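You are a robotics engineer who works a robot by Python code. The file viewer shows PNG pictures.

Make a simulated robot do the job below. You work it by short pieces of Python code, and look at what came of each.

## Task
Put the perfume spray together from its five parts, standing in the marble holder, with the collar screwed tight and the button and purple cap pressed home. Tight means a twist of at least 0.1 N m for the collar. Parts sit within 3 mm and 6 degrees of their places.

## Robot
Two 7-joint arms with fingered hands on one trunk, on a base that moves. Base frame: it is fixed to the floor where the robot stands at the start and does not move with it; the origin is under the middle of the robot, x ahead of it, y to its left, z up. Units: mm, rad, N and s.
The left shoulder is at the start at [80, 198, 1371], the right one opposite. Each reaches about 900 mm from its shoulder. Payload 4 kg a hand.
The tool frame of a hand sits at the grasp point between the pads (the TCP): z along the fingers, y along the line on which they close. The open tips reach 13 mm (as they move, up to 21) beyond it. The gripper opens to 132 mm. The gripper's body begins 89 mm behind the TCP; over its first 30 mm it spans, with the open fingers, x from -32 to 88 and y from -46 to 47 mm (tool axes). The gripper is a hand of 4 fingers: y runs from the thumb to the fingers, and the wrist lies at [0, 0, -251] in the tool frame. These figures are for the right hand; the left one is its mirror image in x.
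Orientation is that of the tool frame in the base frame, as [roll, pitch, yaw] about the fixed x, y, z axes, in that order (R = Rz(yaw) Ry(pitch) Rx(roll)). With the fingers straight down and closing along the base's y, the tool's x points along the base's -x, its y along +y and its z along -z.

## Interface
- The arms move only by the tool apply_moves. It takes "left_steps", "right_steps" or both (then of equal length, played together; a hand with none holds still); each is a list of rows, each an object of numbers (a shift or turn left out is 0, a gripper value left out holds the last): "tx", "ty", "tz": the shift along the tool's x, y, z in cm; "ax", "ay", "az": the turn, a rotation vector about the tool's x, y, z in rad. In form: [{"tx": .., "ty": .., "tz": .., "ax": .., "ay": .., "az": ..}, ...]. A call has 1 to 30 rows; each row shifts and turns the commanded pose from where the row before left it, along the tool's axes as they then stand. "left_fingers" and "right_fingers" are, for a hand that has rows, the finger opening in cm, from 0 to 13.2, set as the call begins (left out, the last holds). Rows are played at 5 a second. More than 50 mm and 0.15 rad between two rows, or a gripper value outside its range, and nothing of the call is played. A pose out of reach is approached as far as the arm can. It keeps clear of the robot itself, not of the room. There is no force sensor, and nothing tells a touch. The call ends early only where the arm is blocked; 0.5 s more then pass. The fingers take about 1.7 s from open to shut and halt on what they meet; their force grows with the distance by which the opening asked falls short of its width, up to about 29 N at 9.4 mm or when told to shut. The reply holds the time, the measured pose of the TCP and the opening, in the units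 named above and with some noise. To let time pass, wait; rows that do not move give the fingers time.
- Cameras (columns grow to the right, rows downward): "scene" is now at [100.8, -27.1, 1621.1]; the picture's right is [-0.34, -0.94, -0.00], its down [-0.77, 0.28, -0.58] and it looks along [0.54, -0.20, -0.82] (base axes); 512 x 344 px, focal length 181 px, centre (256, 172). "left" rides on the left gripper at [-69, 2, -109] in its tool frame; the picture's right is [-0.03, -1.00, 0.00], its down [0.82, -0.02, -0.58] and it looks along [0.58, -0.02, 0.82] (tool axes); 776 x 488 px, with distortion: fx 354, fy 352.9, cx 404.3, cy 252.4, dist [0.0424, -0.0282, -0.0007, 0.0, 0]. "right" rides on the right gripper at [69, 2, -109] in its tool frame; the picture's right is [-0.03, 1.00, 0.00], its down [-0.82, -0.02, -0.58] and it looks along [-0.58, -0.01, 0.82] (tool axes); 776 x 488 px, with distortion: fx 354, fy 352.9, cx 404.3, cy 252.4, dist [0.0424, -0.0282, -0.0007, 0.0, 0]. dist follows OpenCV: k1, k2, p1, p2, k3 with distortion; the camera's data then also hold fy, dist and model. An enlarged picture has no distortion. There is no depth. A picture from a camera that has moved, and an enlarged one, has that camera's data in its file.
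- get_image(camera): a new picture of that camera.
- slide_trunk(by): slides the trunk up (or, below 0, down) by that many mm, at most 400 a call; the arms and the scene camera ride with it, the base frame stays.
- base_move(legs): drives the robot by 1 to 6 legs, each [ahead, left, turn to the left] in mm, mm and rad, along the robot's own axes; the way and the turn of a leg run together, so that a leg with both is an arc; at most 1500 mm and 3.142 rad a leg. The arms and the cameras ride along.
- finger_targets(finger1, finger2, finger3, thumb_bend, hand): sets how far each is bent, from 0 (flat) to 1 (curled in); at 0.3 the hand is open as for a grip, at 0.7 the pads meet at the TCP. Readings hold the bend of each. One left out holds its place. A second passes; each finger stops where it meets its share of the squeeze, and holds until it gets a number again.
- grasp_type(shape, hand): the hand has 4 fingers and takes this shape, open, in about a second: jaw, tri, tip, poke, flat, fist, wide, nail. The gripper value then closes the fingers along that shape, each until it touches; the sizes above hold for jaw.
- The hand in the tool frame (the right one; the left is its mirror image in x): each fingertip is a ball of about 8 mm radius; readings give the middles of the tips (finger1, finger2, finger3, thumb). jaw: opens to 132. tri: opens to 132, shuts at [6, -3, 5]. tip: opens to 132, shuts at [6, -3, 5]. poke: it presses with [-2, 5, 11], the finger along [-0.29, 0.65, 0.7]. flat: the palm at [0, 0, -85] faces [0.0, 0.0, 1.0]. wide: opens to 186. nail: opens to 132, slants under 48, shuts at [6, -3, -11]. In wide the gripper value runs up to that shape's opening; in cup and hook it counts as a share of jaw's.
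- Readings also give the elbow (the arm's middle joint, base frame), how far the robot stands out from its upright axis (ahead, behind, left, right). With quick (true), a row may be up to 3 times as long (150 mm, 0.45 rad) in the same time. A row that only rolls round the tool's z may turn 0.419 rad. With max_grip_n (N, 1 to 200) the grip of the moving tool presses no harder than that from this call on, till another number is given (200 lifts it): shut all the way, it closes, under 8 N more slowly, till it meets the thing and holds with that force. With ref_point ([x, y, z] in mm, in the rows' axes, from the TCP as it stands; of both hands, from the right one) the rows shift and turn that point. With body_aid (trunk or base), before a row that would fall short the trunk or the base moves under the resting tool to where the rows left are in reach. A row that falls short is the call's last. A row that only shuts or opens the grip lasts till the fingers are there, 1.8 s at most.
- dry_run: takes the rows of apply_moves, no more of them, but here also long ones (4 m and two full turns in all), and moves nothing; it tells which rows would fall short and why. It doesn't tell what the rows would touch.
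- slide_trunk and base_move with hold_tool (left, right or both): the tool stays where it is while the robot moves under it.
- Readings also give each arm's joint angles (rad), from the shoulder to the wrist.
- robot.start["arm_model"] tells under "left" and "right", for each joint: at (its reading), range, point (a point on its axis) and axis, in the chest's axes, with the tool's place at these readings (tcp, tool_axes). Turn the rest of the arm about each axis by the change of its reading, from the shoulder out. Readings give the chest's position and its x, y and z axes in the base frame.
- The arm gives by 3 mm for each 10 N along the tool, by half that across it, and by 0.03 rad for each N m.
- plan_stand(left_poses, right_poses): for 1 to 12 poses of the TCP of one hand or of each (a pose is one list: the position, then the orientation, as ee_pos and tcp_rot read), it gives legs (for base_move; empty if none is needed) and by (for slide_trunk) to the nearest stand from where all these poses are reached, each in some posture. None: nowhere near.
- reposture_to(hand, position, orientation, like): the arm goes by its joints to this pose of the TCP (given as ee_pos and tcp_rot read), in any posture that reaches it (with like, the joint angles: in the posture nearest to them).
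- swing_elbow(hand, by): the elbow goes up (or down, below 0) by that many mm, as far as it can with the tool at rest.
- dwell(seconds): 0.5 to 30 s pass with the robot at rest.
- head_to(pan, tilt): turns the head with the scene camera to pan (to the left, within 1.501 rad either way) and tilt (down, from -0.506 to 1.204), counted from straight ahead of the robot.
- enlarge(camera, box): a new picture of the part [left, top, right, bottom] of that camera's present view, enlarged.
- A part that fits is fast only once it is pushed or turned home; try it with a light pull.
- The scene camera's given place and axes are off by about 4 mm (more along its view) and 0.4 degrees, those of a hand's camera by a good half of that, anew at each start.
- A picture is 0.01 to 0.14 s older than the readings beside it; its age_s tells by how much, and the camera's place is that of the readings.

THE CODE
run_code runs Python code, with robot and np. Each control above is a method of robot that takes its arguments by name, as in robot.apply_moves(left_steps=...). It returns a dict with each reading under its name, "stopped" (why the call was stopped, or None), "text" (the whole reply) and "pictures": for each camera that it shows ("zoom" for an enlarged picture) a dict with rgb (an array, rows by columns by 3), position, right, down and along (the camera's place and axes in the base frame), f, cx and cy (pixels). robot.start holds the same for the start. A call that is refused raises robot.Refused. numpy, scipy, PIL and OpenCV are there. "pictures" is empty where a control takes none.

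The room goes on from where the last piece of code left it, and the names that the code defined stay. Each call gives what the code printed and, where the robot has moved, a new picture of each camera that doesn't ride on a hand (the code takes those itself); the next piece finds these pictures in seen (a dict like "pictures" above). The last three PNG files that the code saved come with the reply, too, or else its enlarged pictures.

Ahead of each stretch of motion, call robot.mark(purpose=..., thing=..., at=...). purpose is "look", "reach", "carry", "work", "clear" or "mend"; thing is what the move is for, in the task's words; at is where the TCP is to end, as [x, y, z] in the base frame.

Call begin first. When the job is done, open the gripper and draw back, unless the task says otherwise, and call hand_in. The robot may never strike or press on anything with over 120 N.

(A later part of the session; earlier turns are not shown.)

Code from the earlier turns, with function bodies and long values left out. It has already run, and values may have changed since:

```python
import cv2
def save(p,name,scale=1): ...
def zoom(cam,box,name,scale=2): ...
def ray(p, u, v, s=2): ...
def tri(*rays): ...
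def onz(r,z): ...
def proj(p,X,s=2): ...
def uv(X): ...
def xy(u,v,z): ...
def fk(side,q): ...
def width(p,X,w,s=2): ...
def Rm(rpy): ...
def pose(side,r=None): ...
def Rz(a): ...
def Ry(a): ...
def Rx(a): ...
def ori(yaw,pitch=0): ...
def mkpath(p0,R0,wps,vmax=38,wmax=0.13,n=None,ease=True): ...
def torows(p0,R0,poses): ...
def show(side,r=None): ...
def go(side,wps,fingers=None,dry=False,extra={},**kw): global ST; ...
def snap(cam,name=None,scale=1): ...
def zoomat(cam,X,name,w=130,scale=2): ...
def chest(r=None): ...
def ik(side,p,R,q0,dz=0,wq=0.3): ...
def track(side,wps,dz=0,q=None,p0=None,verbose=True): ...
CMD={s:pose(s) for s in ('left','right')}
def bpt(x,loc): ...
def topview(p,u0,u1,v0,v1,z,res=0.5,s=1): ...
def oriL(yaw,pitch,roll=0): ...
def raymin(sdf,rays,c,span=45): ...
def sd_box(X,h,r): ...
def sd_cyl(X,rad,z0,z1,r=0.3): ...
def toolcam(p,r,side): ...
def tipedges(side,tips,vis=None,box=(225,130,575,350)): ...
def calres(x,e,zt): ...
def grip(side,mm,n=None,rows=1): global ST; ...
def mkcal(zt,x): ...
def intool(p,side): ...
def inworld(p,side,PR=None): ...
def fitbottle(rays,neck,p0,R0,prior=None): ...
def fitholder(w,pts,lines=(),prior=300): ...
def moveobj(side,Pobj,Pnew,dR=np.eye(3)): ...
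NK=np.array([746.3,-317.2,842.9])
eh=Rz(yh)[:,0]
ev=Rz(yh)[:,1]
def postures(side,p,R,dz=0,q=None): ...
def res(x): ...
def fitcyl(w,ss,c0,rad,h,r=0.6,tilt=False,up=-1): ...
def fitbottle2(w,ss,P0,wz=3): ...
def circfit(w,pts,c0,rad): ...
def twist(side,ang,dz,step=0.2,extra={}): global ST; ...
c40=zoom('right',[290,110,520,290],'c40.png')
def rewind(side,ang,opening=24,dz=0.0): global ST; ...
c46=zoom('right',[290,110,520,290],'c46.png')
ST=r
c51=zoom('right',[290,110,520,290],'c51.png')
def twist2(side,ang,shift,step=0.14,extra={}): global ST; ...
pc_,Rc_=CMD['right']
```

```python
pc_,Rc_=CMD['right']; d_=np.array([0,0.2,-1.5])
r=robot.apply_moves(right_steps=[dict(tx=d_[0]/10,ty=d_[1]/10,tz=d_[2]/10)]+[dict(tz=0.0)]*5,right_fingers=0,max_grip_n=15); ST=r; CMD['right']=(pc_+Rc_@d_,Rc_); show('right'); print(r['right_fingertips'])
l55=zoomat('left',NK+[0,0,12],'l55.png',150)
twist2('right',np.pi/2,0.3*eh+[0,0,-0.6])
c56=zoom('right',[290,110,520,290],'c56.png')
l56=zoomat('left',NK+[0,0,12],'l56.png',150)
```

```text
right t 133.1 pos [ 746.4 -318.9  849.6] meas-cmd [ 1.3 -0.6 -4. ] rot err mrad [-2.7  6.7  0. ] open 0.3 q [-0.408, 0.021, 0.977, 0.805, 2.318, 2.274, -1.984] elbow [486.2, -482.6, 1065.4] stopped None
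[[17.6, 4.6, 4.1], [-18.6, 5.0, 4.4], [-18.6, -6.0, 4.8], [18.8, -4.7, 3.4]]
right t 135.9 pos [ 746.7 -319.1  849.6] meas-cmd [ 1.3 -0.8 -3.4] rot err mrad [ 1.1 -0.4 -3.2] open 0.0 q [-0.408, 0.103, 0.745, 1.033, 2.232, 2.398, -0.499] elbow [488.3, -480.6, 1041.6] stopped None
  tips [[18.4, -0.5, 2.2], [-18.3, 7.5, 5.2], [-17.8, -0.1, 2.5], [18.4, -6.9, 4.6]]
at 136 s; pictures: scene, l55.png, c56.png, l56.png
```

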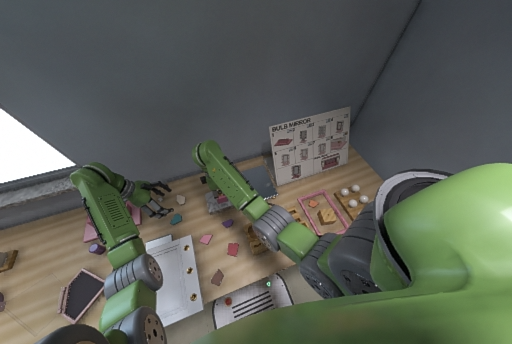

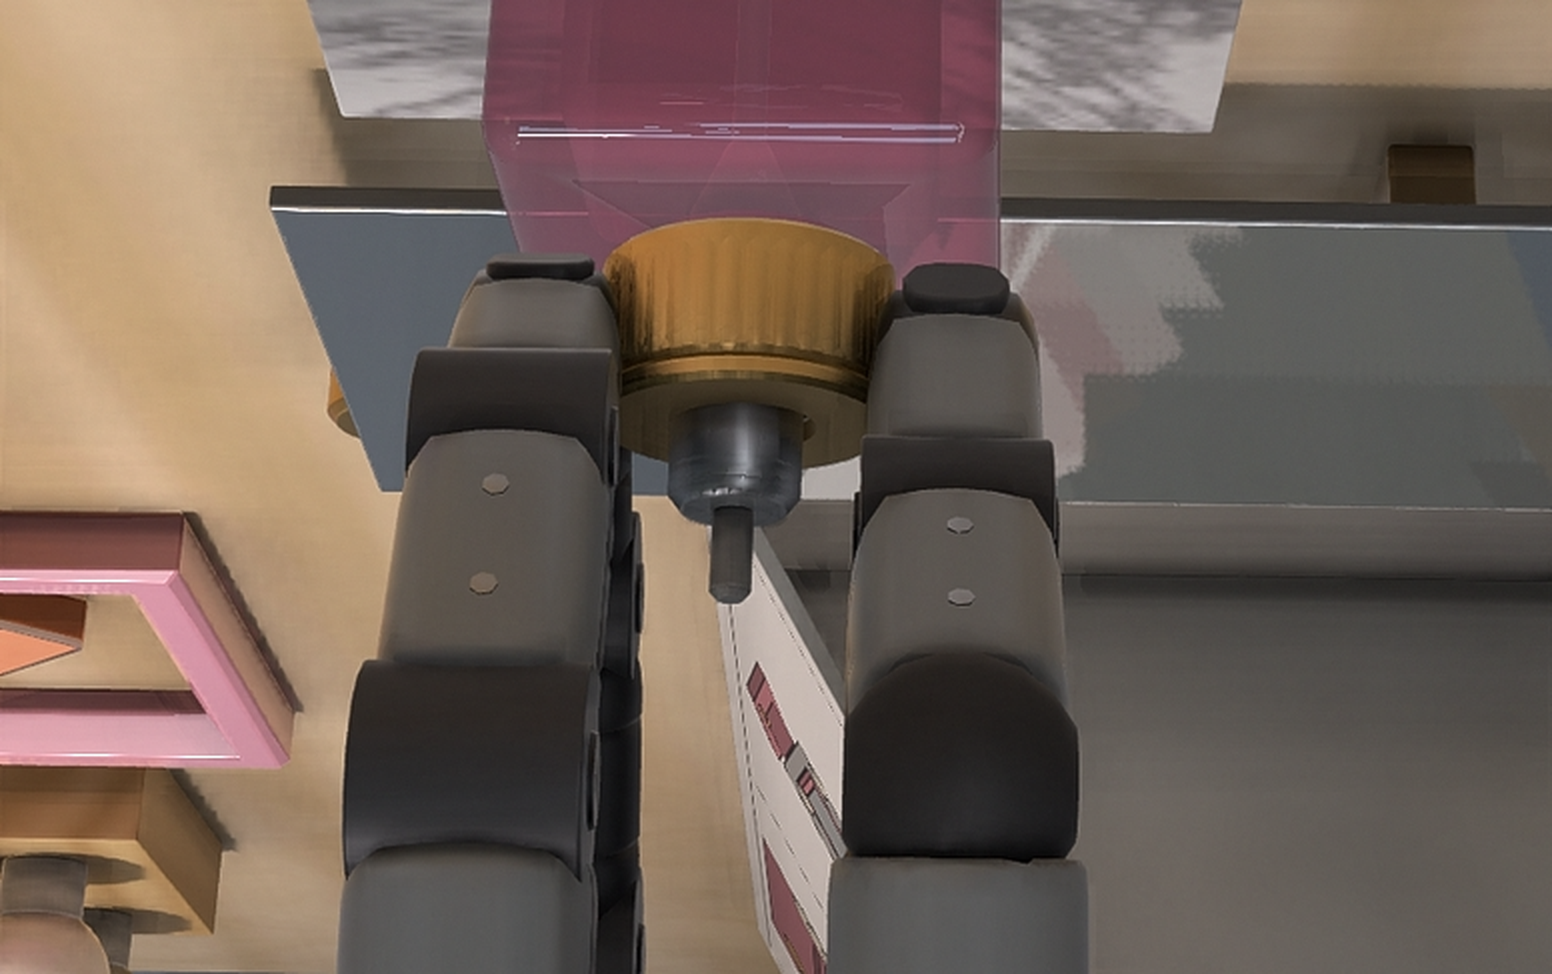

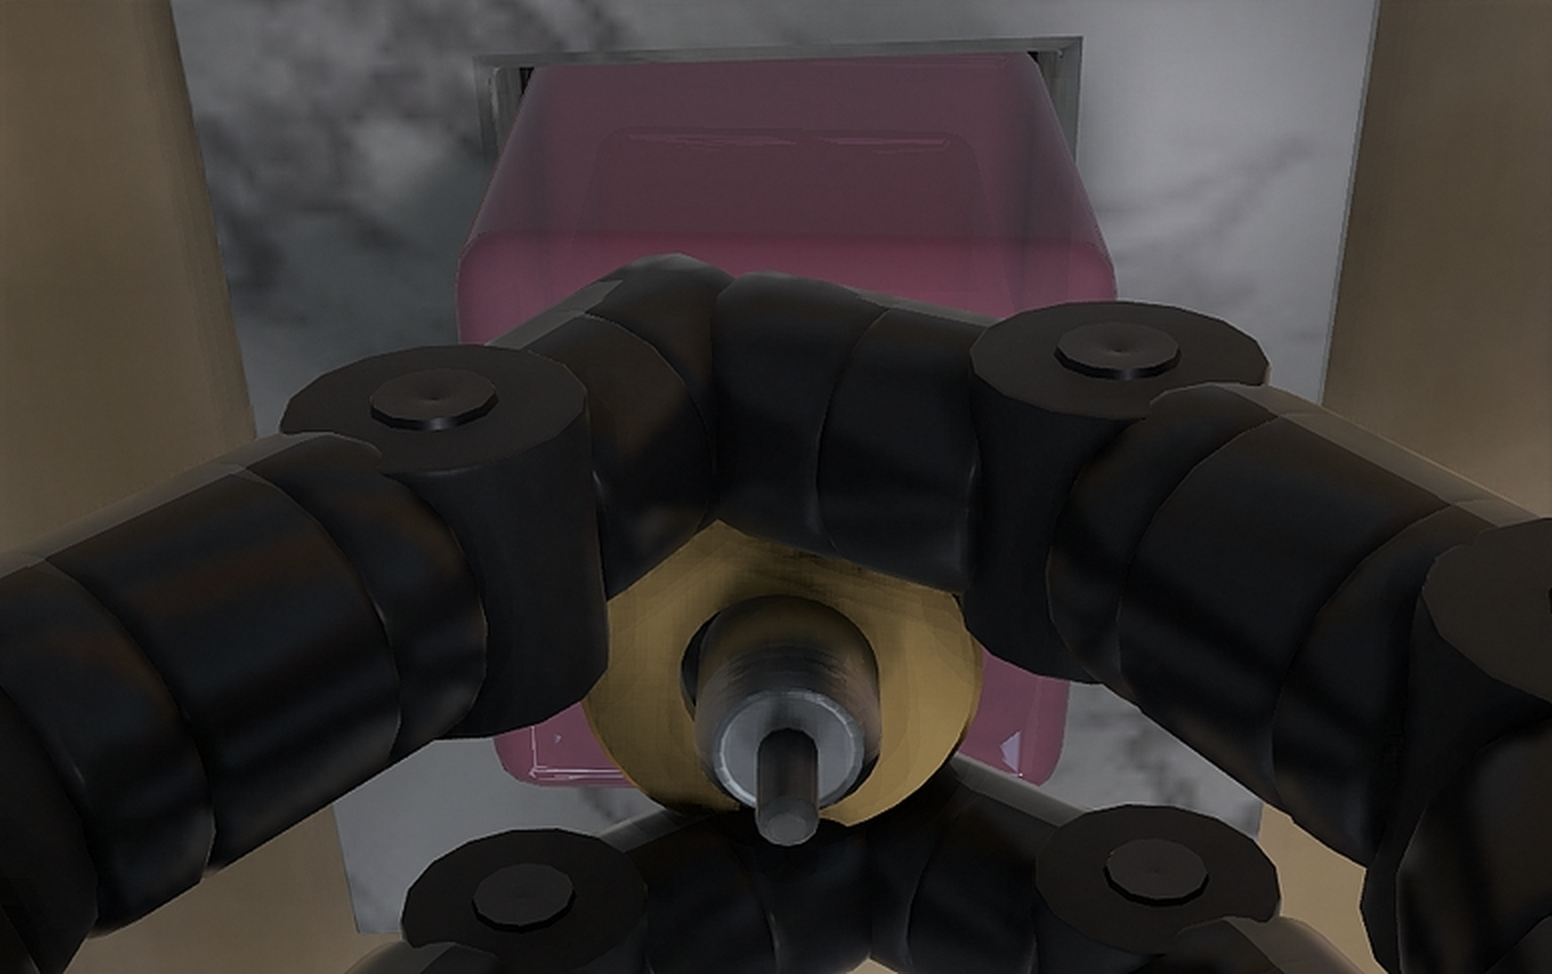

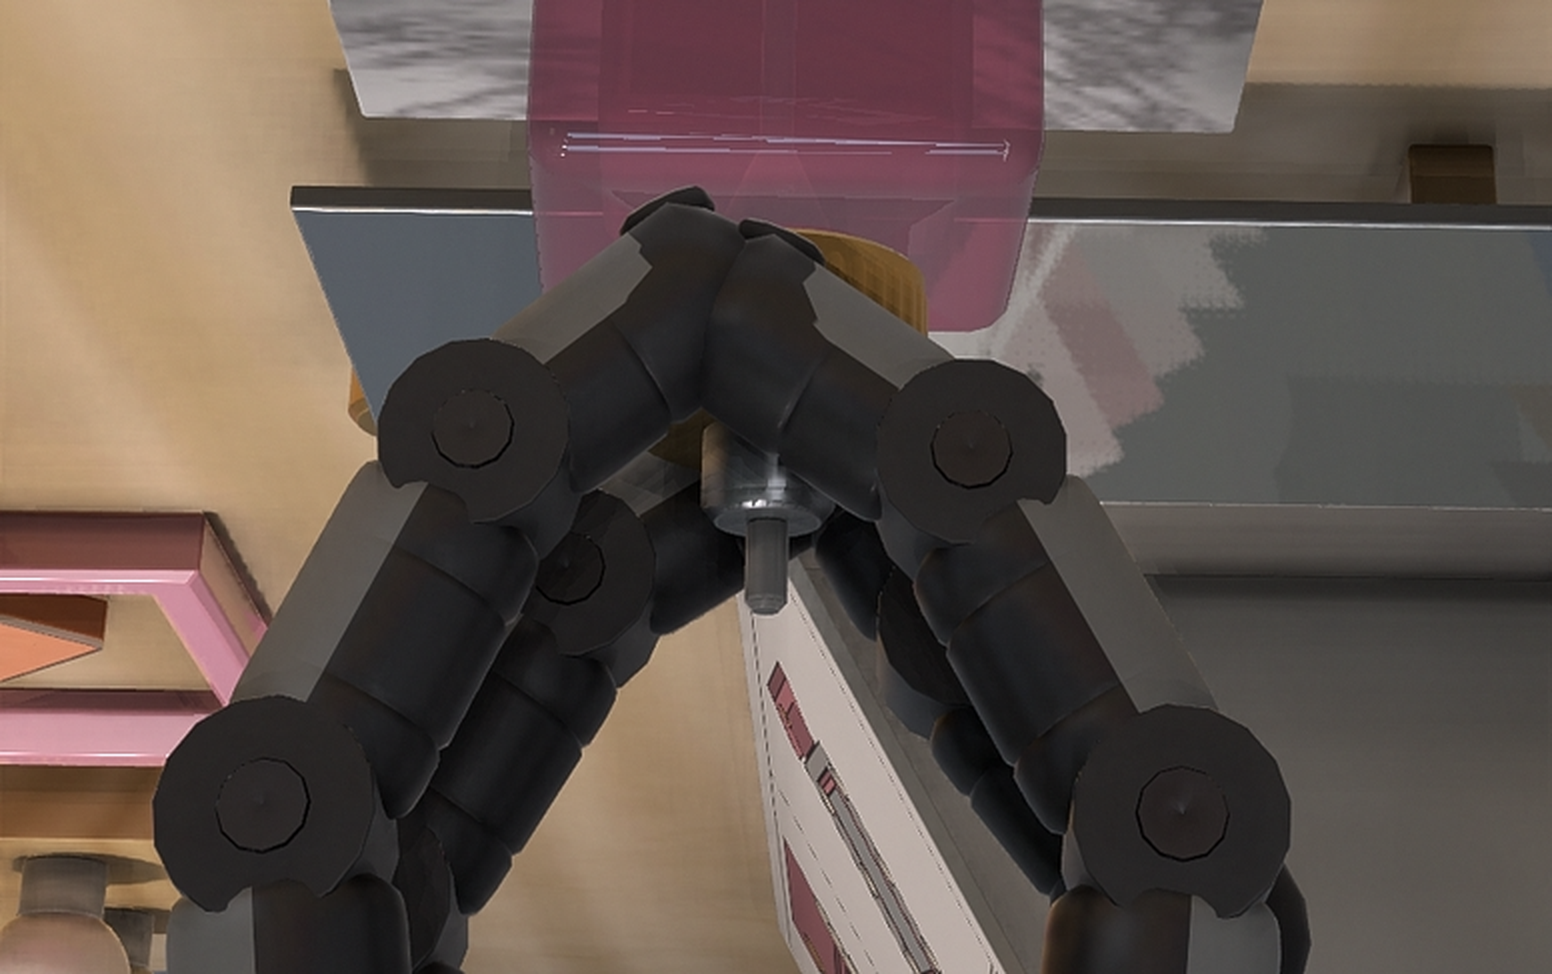

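```python
def rect(p,PR,z=791.4,res=0.2):
    w=inworld(p,'right',PR); return w,z
def yawdiff(pa_,pb_,Ra,Rb):
    out=[]
    sift=cv2.SIFT_create(contrastThreshold=0.01)
    def feats(p):
        g=cv2.cvtColor(p['rgb'].astype(np.uint8),cv2.COLOR_RGB2GRAY); hsv=cv2.cvtColor(p['rgb'].astype(np.uint8),cv2.COLOR_RGB2HSV)
        m=((hsv[...,1]<40)&(g>60)).astype(np.uint8); m=cv2.erode(cv2.morphologyEx(m,cv2.MORPH_CLOSE,np.ones((7,7))),np.ones((13,13)))
        return sift.detectAndCompute(cv2.createCLAHE(3.0,(4,4)).apply(g),m)
    ka,da=feats(pa_); kb,db=feats(pb_); ms=[m for m,n in cv2.BFMatcher().knnMatch(da,db,k=2) if m.distance<0.75*n.distance]
    P0=np.array([745,-318,850.]); wa=inworld(pa_,'right',(P0,Ra)); wb=inworld(pb_,'right',(P0,Rb))
    A=np.array([onz(ray(wa,*ka[m.queryIdx].pt,s=1),791.4)[:2] for m in ms]); B=np.array([onz(ray(wb,*kb[m.trainIdx].pt,s=1),791.4)[:2] for m in ms])
    M,inl=cv2.estimateAffinePartial2D(B-P0[:2],A-P0[:2],ransacReprojThreshold=0.25)
    return len(ms),int(inl.sum()),round(1000*np.arctan2(M[1,0],M[0,0]),2),round(np.hypot(M[0,0],M[1,0]),4)
Rq=CMD['right'][1]
for n,p in (('c40',c40),('c46',c46),('c56',c56)): print(n,yawdiff(c51,p,Rq,Rq))
print(ST['right_bend'])
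l57=zoomat('left',NK+[0,0,-20],'l57.png',260)
```

```text
c40 (62, 33, np.float64(-0.2), np.float64(1.0176))
c46 (55, 38, np.float64(-0.61), np.float64(1.0275))
c56 (80, 58, np.float64(1.07), np.float64(1.0047))
[0.74, 0.7, 0.74, 0.71]
at 136 s; pictures: l57.png
```

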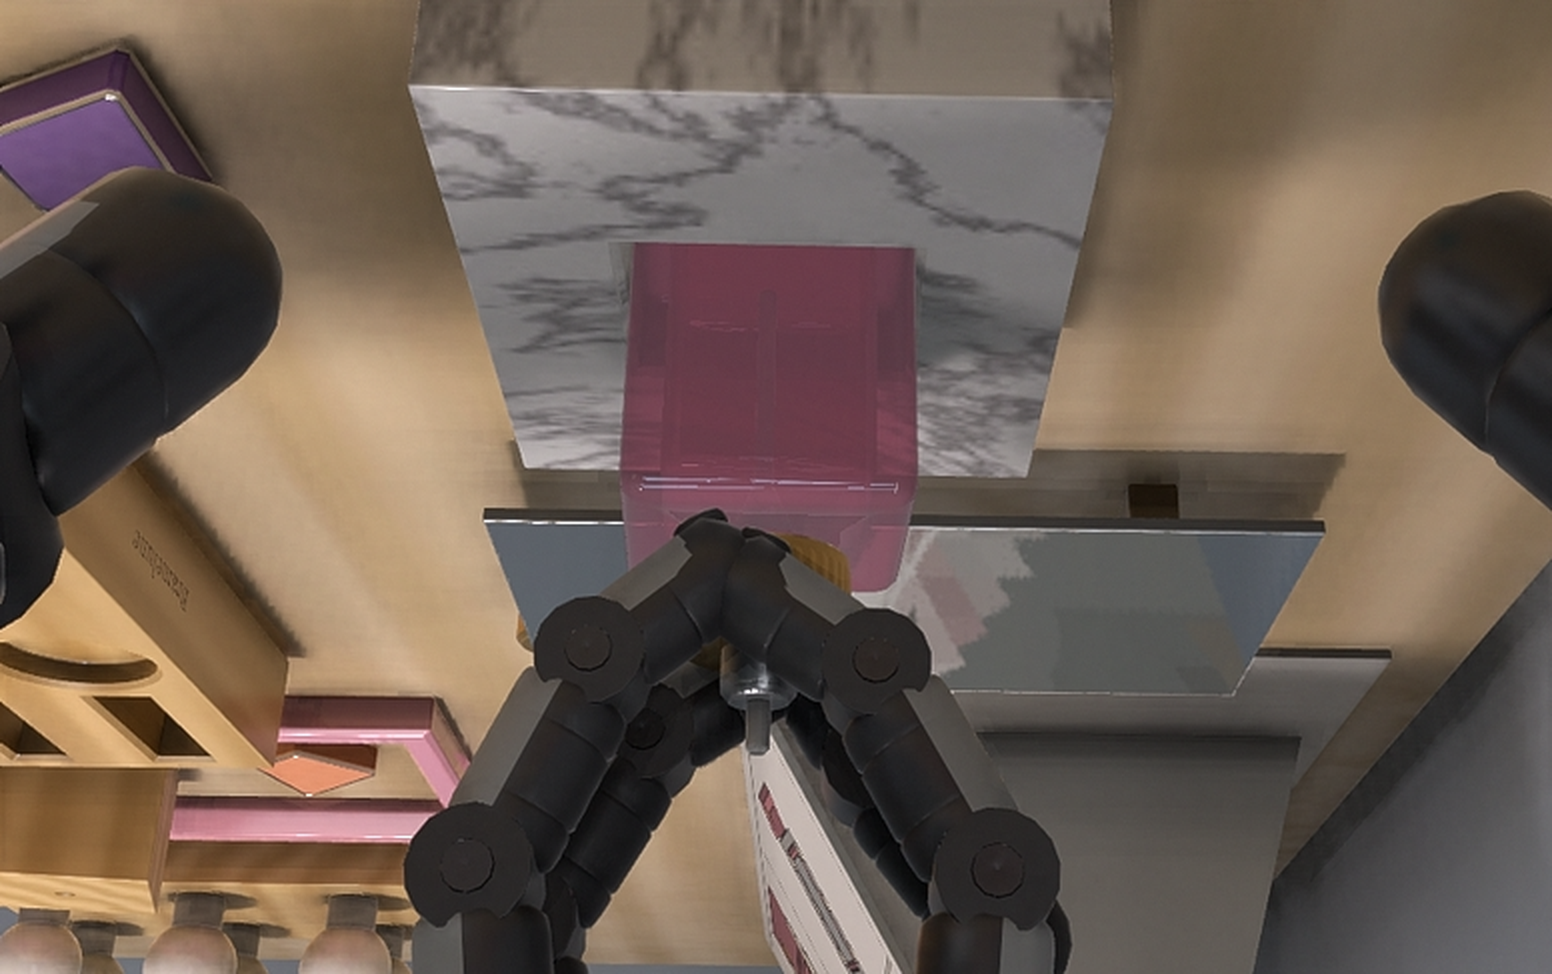

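```python
pc_,Rc_=CMD['right']
go('right',[(pc_-0.6*eh+[0,0,-1.9],Rc_)])
pc_,Rc_=CMD['right']
poses=[(pc_,Rc_)]*2+[(pc_+[0,0,1.0],Rc_)]+[(pc_+Rc_@np.array([-18*k,0,0])+[0,0,2.4],Rc_) for k in (0.25,0.55,0.85,1.0)]
r=robot.apply_moves(right_steps=torows(pc_,Rc_,poses),right_fingers=4.0); ST=r; CMD['right']=poses[-1]; show('right'); print(r['right_fingertips'])
c58=zoom('right',[290,90,520,270],'c58.png')
l58=zoomat('left',NK+[0,0,12],'l58.png',150)
```

```text
right t 136.4 pos [ 744.3 -318.5  848.4] meas-cmd [-0.5 -0.2 -2.7] rot err mrad [-1.4  2.4  1.8] open 0.0 q [-0.408, 0.103, 0.74, 1.033, 2.238, 2.391, -0.496] elbow [488.3, -480.6, 1041.6] stopped None
right t 138.9 pos [ 742.6 -299.9  851.4] meas-cmd [ 0.6  0.7 -2.1] rot err mrad [-1.4  2.4 -0.2] open 40.2 q [-0.445, 0.141, 0.719, 1.014, 2.239, 2.388, -0.456] elbow [491.8, -474.3, 1046.8] stopped None
[[18.5, 28.4, 4.4], [-19.1, 28.1, 4.7], [-18.0, -28.0, 5.2], [19.0, -27.9, 5.3]]
at 139 s; pictures: scene, c58.png, l58.png
```

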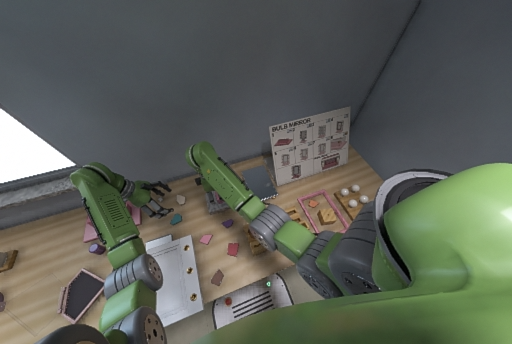

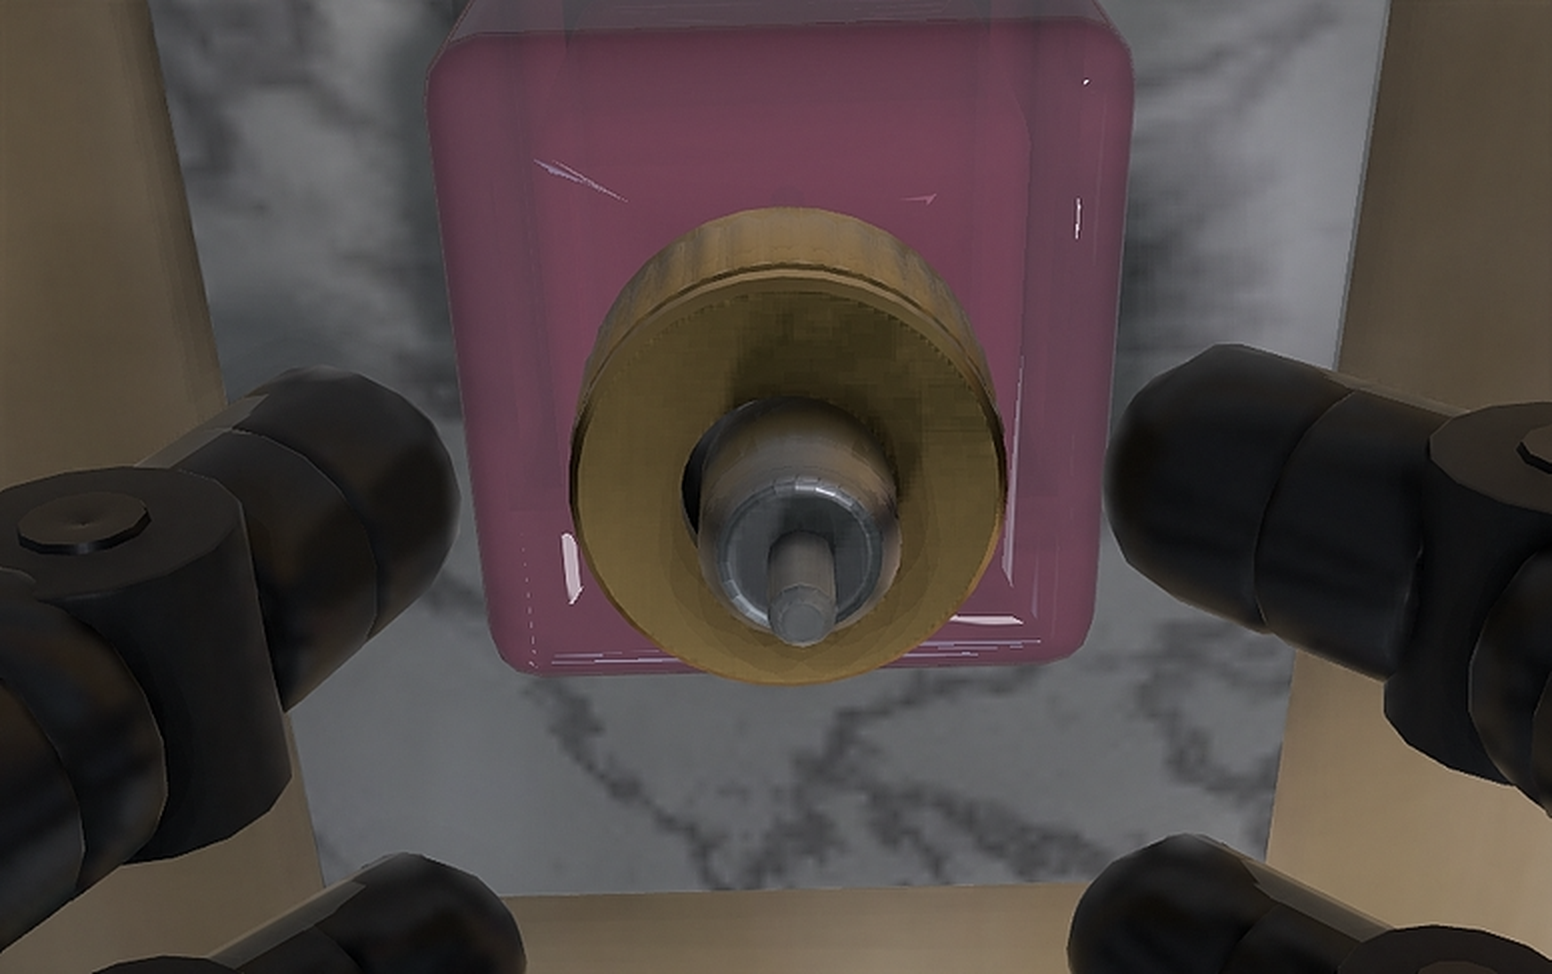

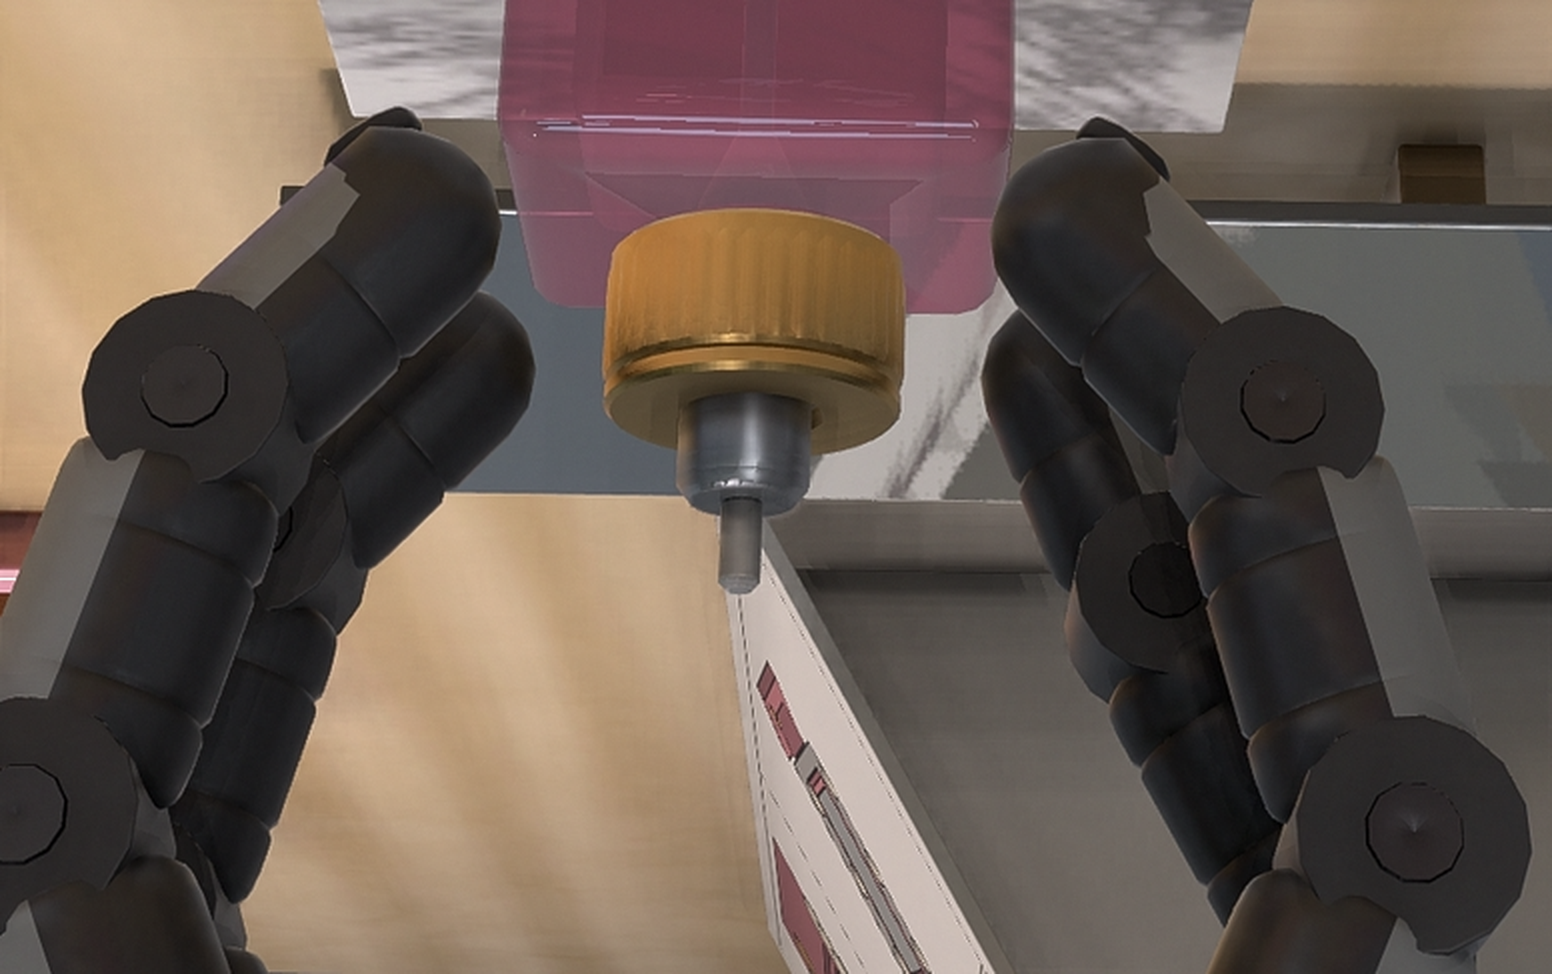

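```python
wt=intool(c58,'right'); o,d=ray(wt,790,490); ctl=o+d*(1.4-o[2])/d[2]; print('collar top in tool',ctl)
pc_,Rc_=CMD['right']
print('triang',Rc_.T@(tri(ray(inworld(c58,'right'),790,490),ray(inworld(l58,'left',pose('left')),751,413))[0]-pc_))
```

```text
collar top in tool [20.5  0.4  1.4]
triang [19.6  0.2  3.5]
at 139 s; pictures: none, as the robot has not moved
```

```python
pc_,Rc_=CMD['right']; d_=np.array([1.5,0.2,0.5])
r=robot.apply_moves(right_steps=[dict(tx=d_[0]/10,ty=d_[1]/10,tz=d_[2]/10)]+[dict(tz=0.0)]*6,right_fingers=0,max_grip_n=26); ST=r; CMD['right']=(pc_+Rc_@d_,Rc_); show('right'); print(r['right_fingertips'])
c59=zoom('right',[290,90,520,270],'c59.png')
def twist3(side,ang,ax_t,n):
    global ST
    p0,R0=CMD[side]; A=p0+R0@np.array(ax_t)
    poses=[(A-R0@Rz(ang*(i+1)/n)@np.array(ax_t),R0@Rz(ang*(i+1)/n)) for i in range(n)]
    r=robot.apply_moves(**{side+'_steps':torows(p0,R0,poses)}); ST=r; CMD[side]=poses[-1]; show(side); print('  tips',r[side+'_fingertips']); return r
R59=CMD['right'][1]
twist3('right',0.25,[18.5,0,0],4)
c60=zoom('right',[290,90,520,270],'c60.png')
l60=zoomat('left',NK+[0,0,12],'l60.png',150)
print(yawdiff(c59,c60,R59,CMD['right'][1]))
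```

```text
right t 140.8 pos [ 742.1 -302.1  851.3] meas-cmd [ 0.1 -0.  -1.7] rot err mrad [-1.1  0.4 -0.2] open 14.6 q [-0.442, 0.136, 0.721, 1.018, 2.239, 2.388, -0.459] elbow [493.9, -474.3, 1046.7] stopped None
[[18.6, 22.1, 5.2], [-18.4, 8.3, 6.3], [-18.0, -6.0, 6.8], [19.6, -20.1, 6.4]]
right t 142.1 pos [ 747.9 -302.7  849.9] meas-cmd [ 1.3 -0.8 -3.1] rot err mrad [-4.7  4.   2.8] open 14.5 q [-0.436, 0.175, 0.67, 1.03, 2.231, 2.4, -0.227] elbow [497.3, -474.2, 1045.5] stopped None
  tips [[17.4, 18.2, 4.0], [-18.0, 4.7, 4.0], [-17.7, -4.0, 3.3], [18.2, -15.9, 3.6]]
(36, 28, np.float64(0.54), np.float64(0.9971))
at 142 s; pictures: scene, c59.png, c60.png, l60.png
```

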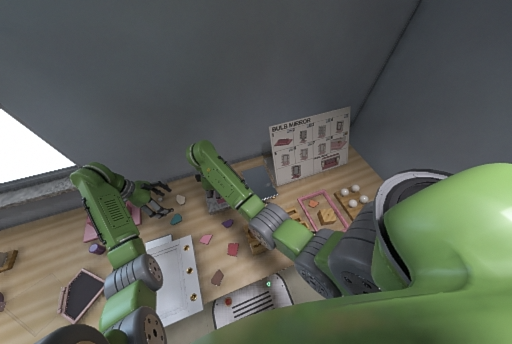

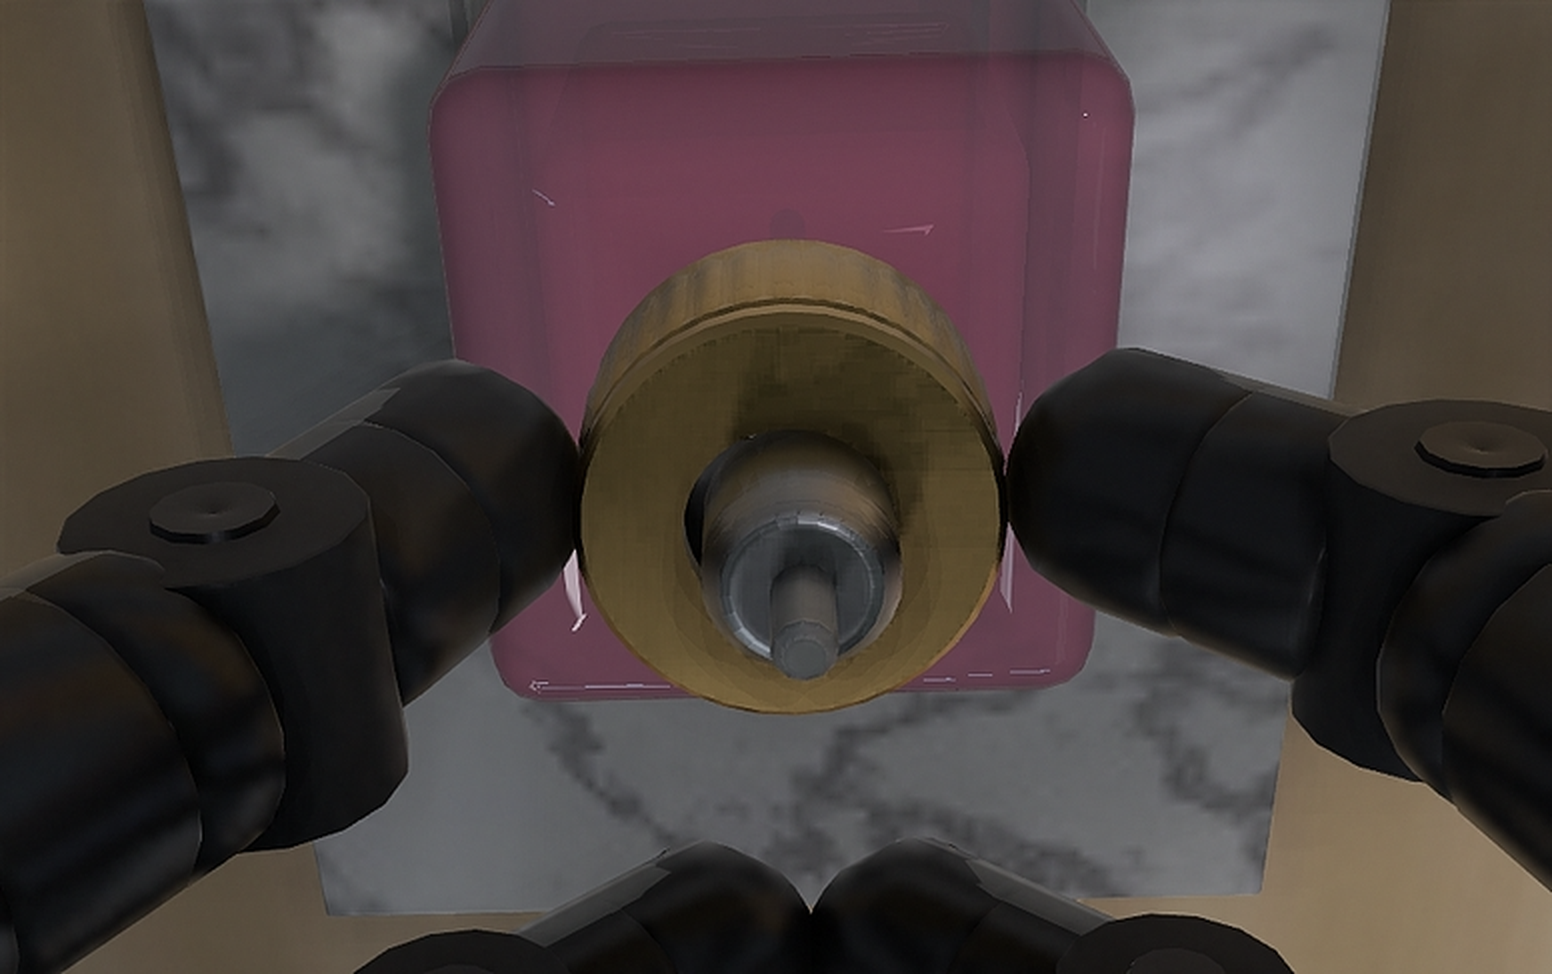

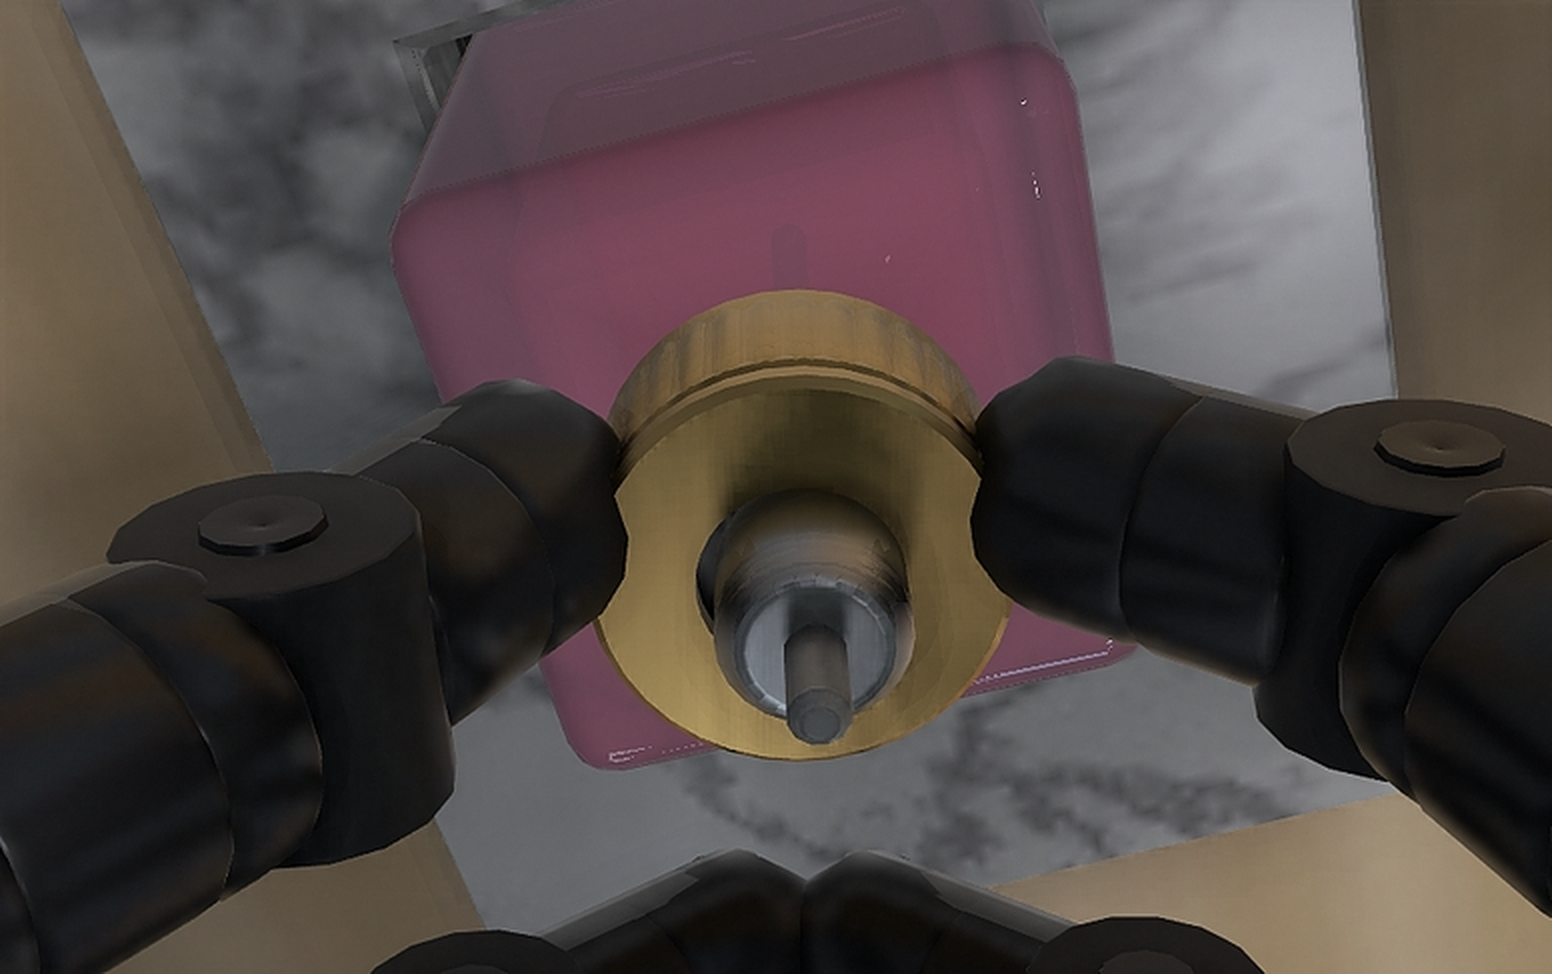

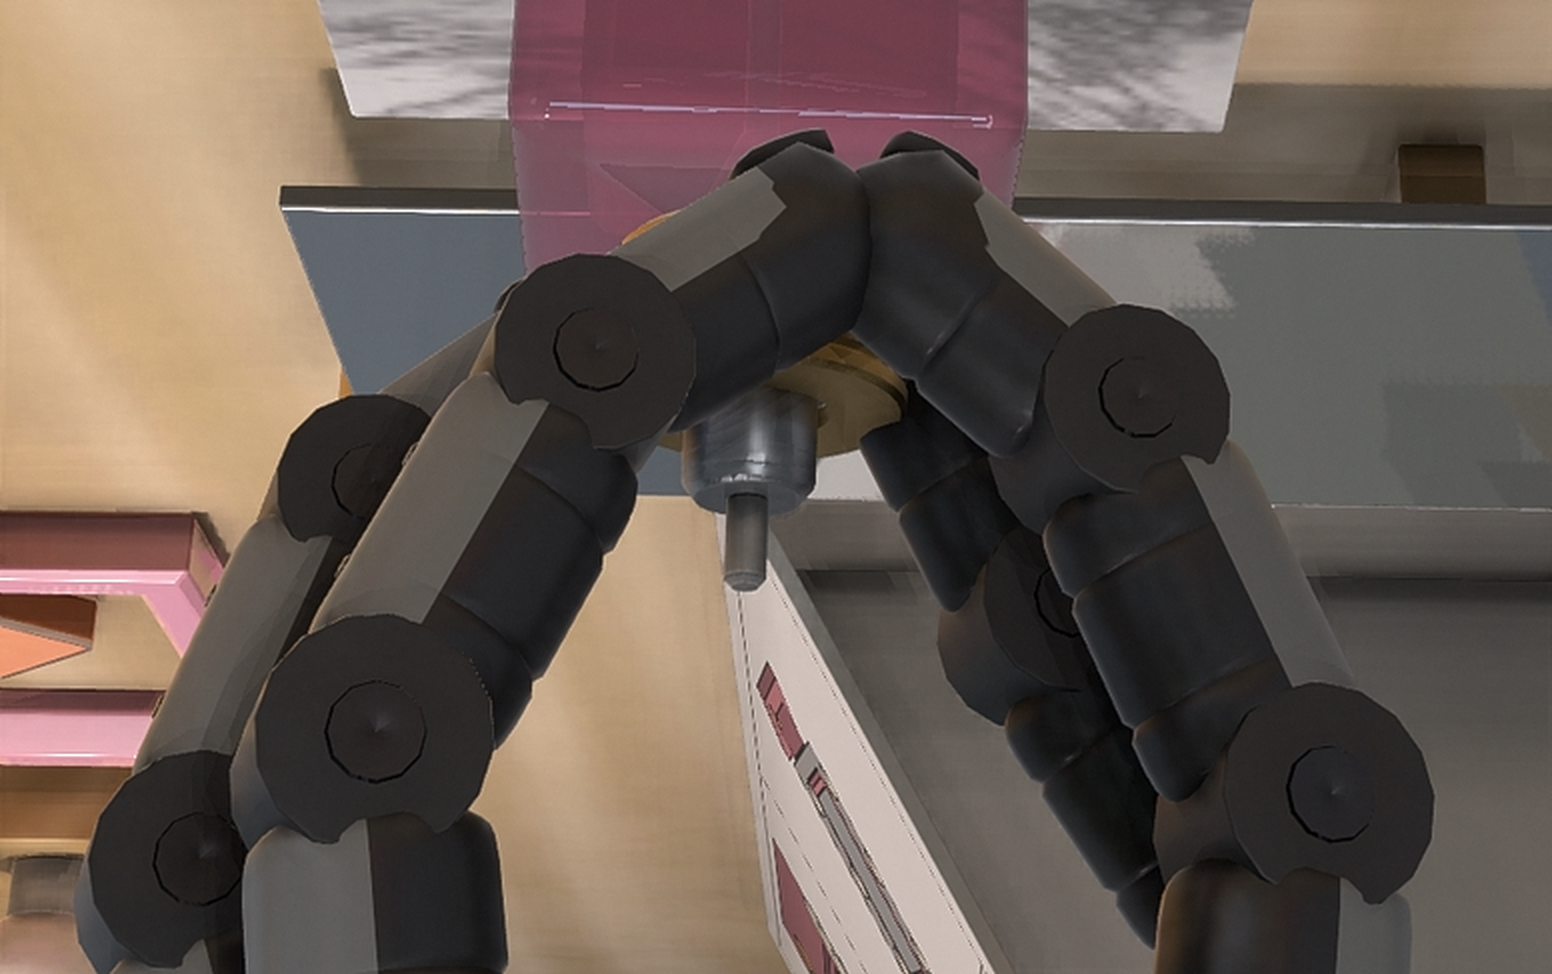

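```python
show('right'); show('left')
import inspect
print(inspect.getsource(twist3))
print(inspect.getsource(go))
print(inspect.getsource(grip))
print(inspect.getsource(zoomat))
p1=zoomat('left',np.array(NK)+[0,0,0],'l_a',220)
p2=snap('right','r_a')
p3=snap('scene','s_a')
```

```text
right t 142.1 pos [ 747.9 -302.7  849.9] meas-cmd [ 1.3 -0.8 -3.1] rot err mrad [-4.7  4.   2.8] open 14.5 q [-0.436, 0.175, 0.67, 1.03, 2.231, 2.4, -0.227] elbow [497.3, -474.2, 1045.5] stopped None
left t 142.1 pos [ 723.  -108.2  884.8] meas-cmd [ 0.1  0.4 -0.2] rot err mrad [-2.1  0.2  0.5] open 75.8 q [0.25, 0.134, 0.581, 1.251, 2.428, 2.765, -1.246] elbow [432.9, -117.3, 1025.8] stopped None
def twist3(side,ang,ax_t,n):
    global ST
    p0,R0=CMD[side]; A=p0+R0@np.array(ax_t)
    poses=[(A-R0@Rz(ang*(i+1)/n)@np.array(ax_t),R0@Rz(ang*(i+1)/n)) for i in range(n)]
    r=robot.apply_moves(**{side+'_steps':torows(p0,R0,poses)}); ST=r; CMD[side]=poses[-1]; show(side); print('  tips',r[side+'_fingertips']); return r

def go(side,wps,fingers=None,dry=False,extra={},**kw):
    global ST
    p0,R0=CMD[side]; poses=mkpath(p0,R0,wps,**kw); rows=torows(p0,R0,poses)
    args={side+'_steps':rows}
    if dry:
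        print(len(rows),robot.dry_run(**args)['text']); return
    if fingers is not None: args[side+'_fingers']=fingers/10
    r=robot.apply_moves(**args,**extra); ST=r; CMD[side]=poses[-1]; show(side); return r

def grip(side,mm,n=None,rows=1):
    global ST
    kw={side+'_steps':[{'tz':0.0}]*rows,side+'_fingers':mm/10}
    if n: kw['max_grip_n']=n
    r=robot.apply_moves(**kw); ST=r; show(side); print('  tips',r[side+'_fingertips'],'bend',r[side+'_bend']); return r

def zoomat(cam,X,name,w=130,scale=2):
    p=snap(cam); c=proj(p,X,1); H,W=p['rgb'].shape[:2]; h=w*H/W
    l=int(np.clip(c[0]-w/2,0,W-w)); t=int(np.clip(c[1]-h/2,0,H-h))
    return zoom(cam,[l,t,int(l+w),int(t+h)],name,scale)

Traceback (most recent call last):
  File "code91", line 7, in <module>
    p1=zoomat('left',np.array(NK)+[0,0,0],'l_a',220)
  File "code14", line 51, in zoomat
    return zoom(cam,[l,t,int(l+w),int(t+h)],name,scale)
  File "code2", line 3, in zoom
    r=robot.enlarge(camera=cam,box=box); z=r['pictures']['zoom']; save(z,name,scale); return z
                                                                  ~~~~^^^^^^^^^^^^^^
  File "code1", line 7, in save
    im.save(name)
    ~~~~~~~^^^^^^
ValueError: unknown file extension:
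at 142 s; pictures: 321_zoom.png
```

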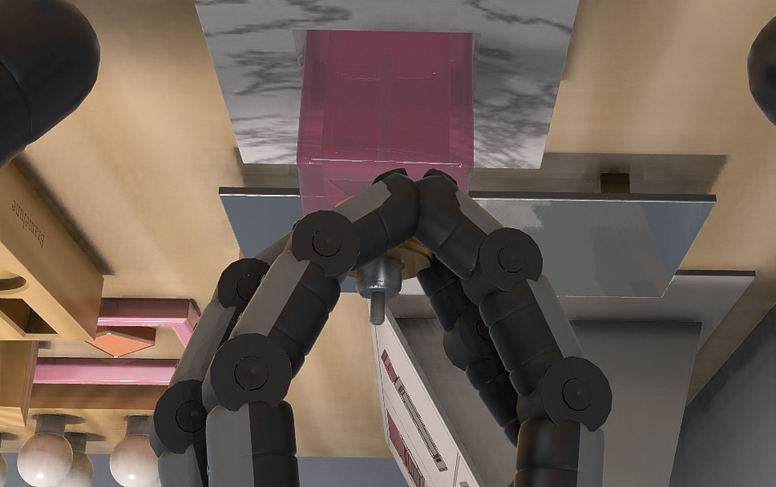

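```python
pl0=zoomat('left',np.array(NK)+[0,0,-10],'l_a.png',260,1)
pr0=snap('right','r_a.png')
ps0=zoomat('scene',np.array(NK)+[0,0,-20],'s_a.png',100,1)
print(ST['right_fingertips'],ST['right_bend'])
print([k for k in ST.keys()])
```

```text
[[17.4, 18.2, 4.0], [-18.0, 4.7, 4.0], [-17.7, -4.0, 3.3], [18.2, -15.9, 3.6]] [0.64, 0.71, 0.72, 0.64]
['stopped', 'text', 'time', 'left_ee_pos', 'left_tcp_rot', 'left_opening', 'left_shape', 'left_bend', 'left_fingertips', 'left_joint angles', 'left_elbow', 'right_ee_pos', 'right_tcp_rot', 'right_opening', 'right_shape', 'right_bend', 'right_fingertips', 'right_joint angles', 'right_elbow', "right joints allow a turn about the tool's z of", 'trunk travel left (down, up)', 'robot x, y, heading', 'stands out', 'chest position', 'chest axes', 'head pan, tilt', 'pictures']
at 142 s; pictures: l_a.png, r_a.png, s_a.png
```

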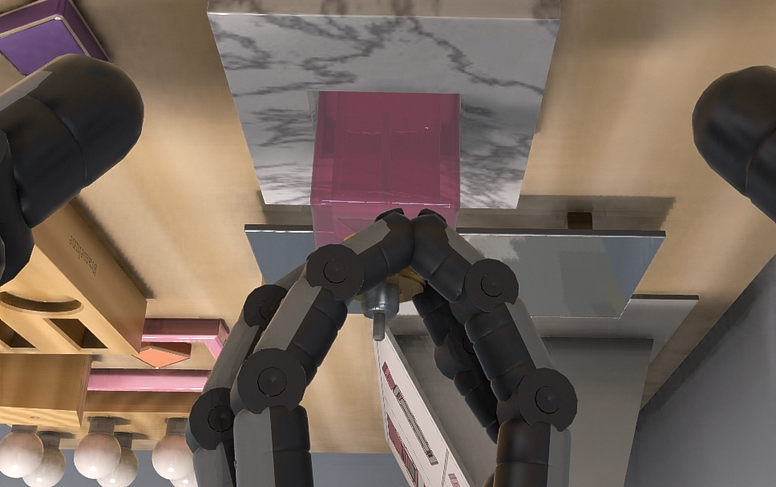

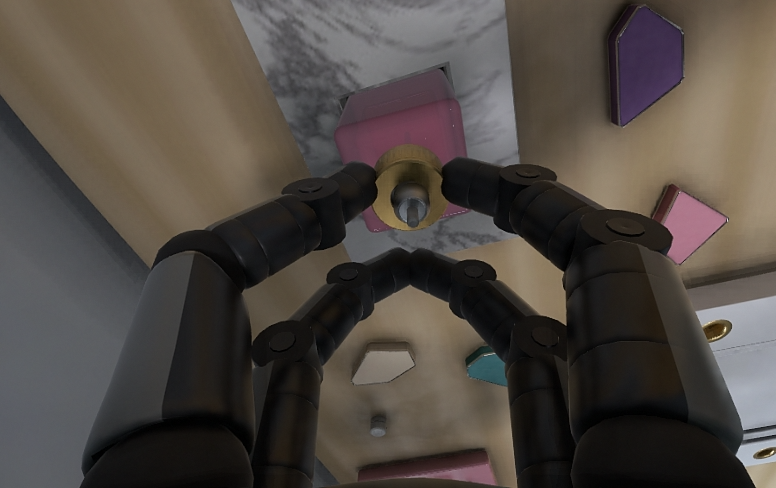

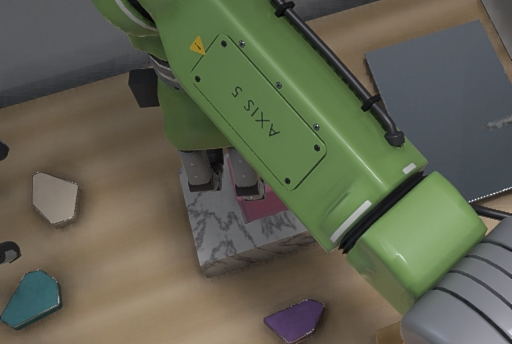

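```python
zr0=zoom('right',[345,120,475,240],'zr0.png',1)
robot.mark(purpose='work',thing='collar',at=[float(x) for x in CMD['right'][0]])
twist3('right',0.3,[18.0,1.0,0],5)
zr1=zoom('right',[345,120,475,240],'zr1.png',1)
pl1=zoomat('left',np.array(NK)+[0,0,-10],'l_b.png',260,1)
```

```text
right t 143.6 pos [ 752.7 -304.6  849.6] meas-cmd [ 0.9 -1.1 -3.4] rot err mrad [ 0.8  4.6 -0.2] open 14.5 q [-0.424, 0.204, 0.618, 1.061, 2.225, 2.41, 0.058] elbow [501.9, -471.0, 1045.3] stopped None
  tips [[17.4, 19.0, 4.2], [-18.0, 4.7, 4.0], [-17.7, -4.0, 3.3], [17.2, -15.9, 4.0]]
at 144 s; pictures: scene, zr0.png, zr1.png, l_b.png
```

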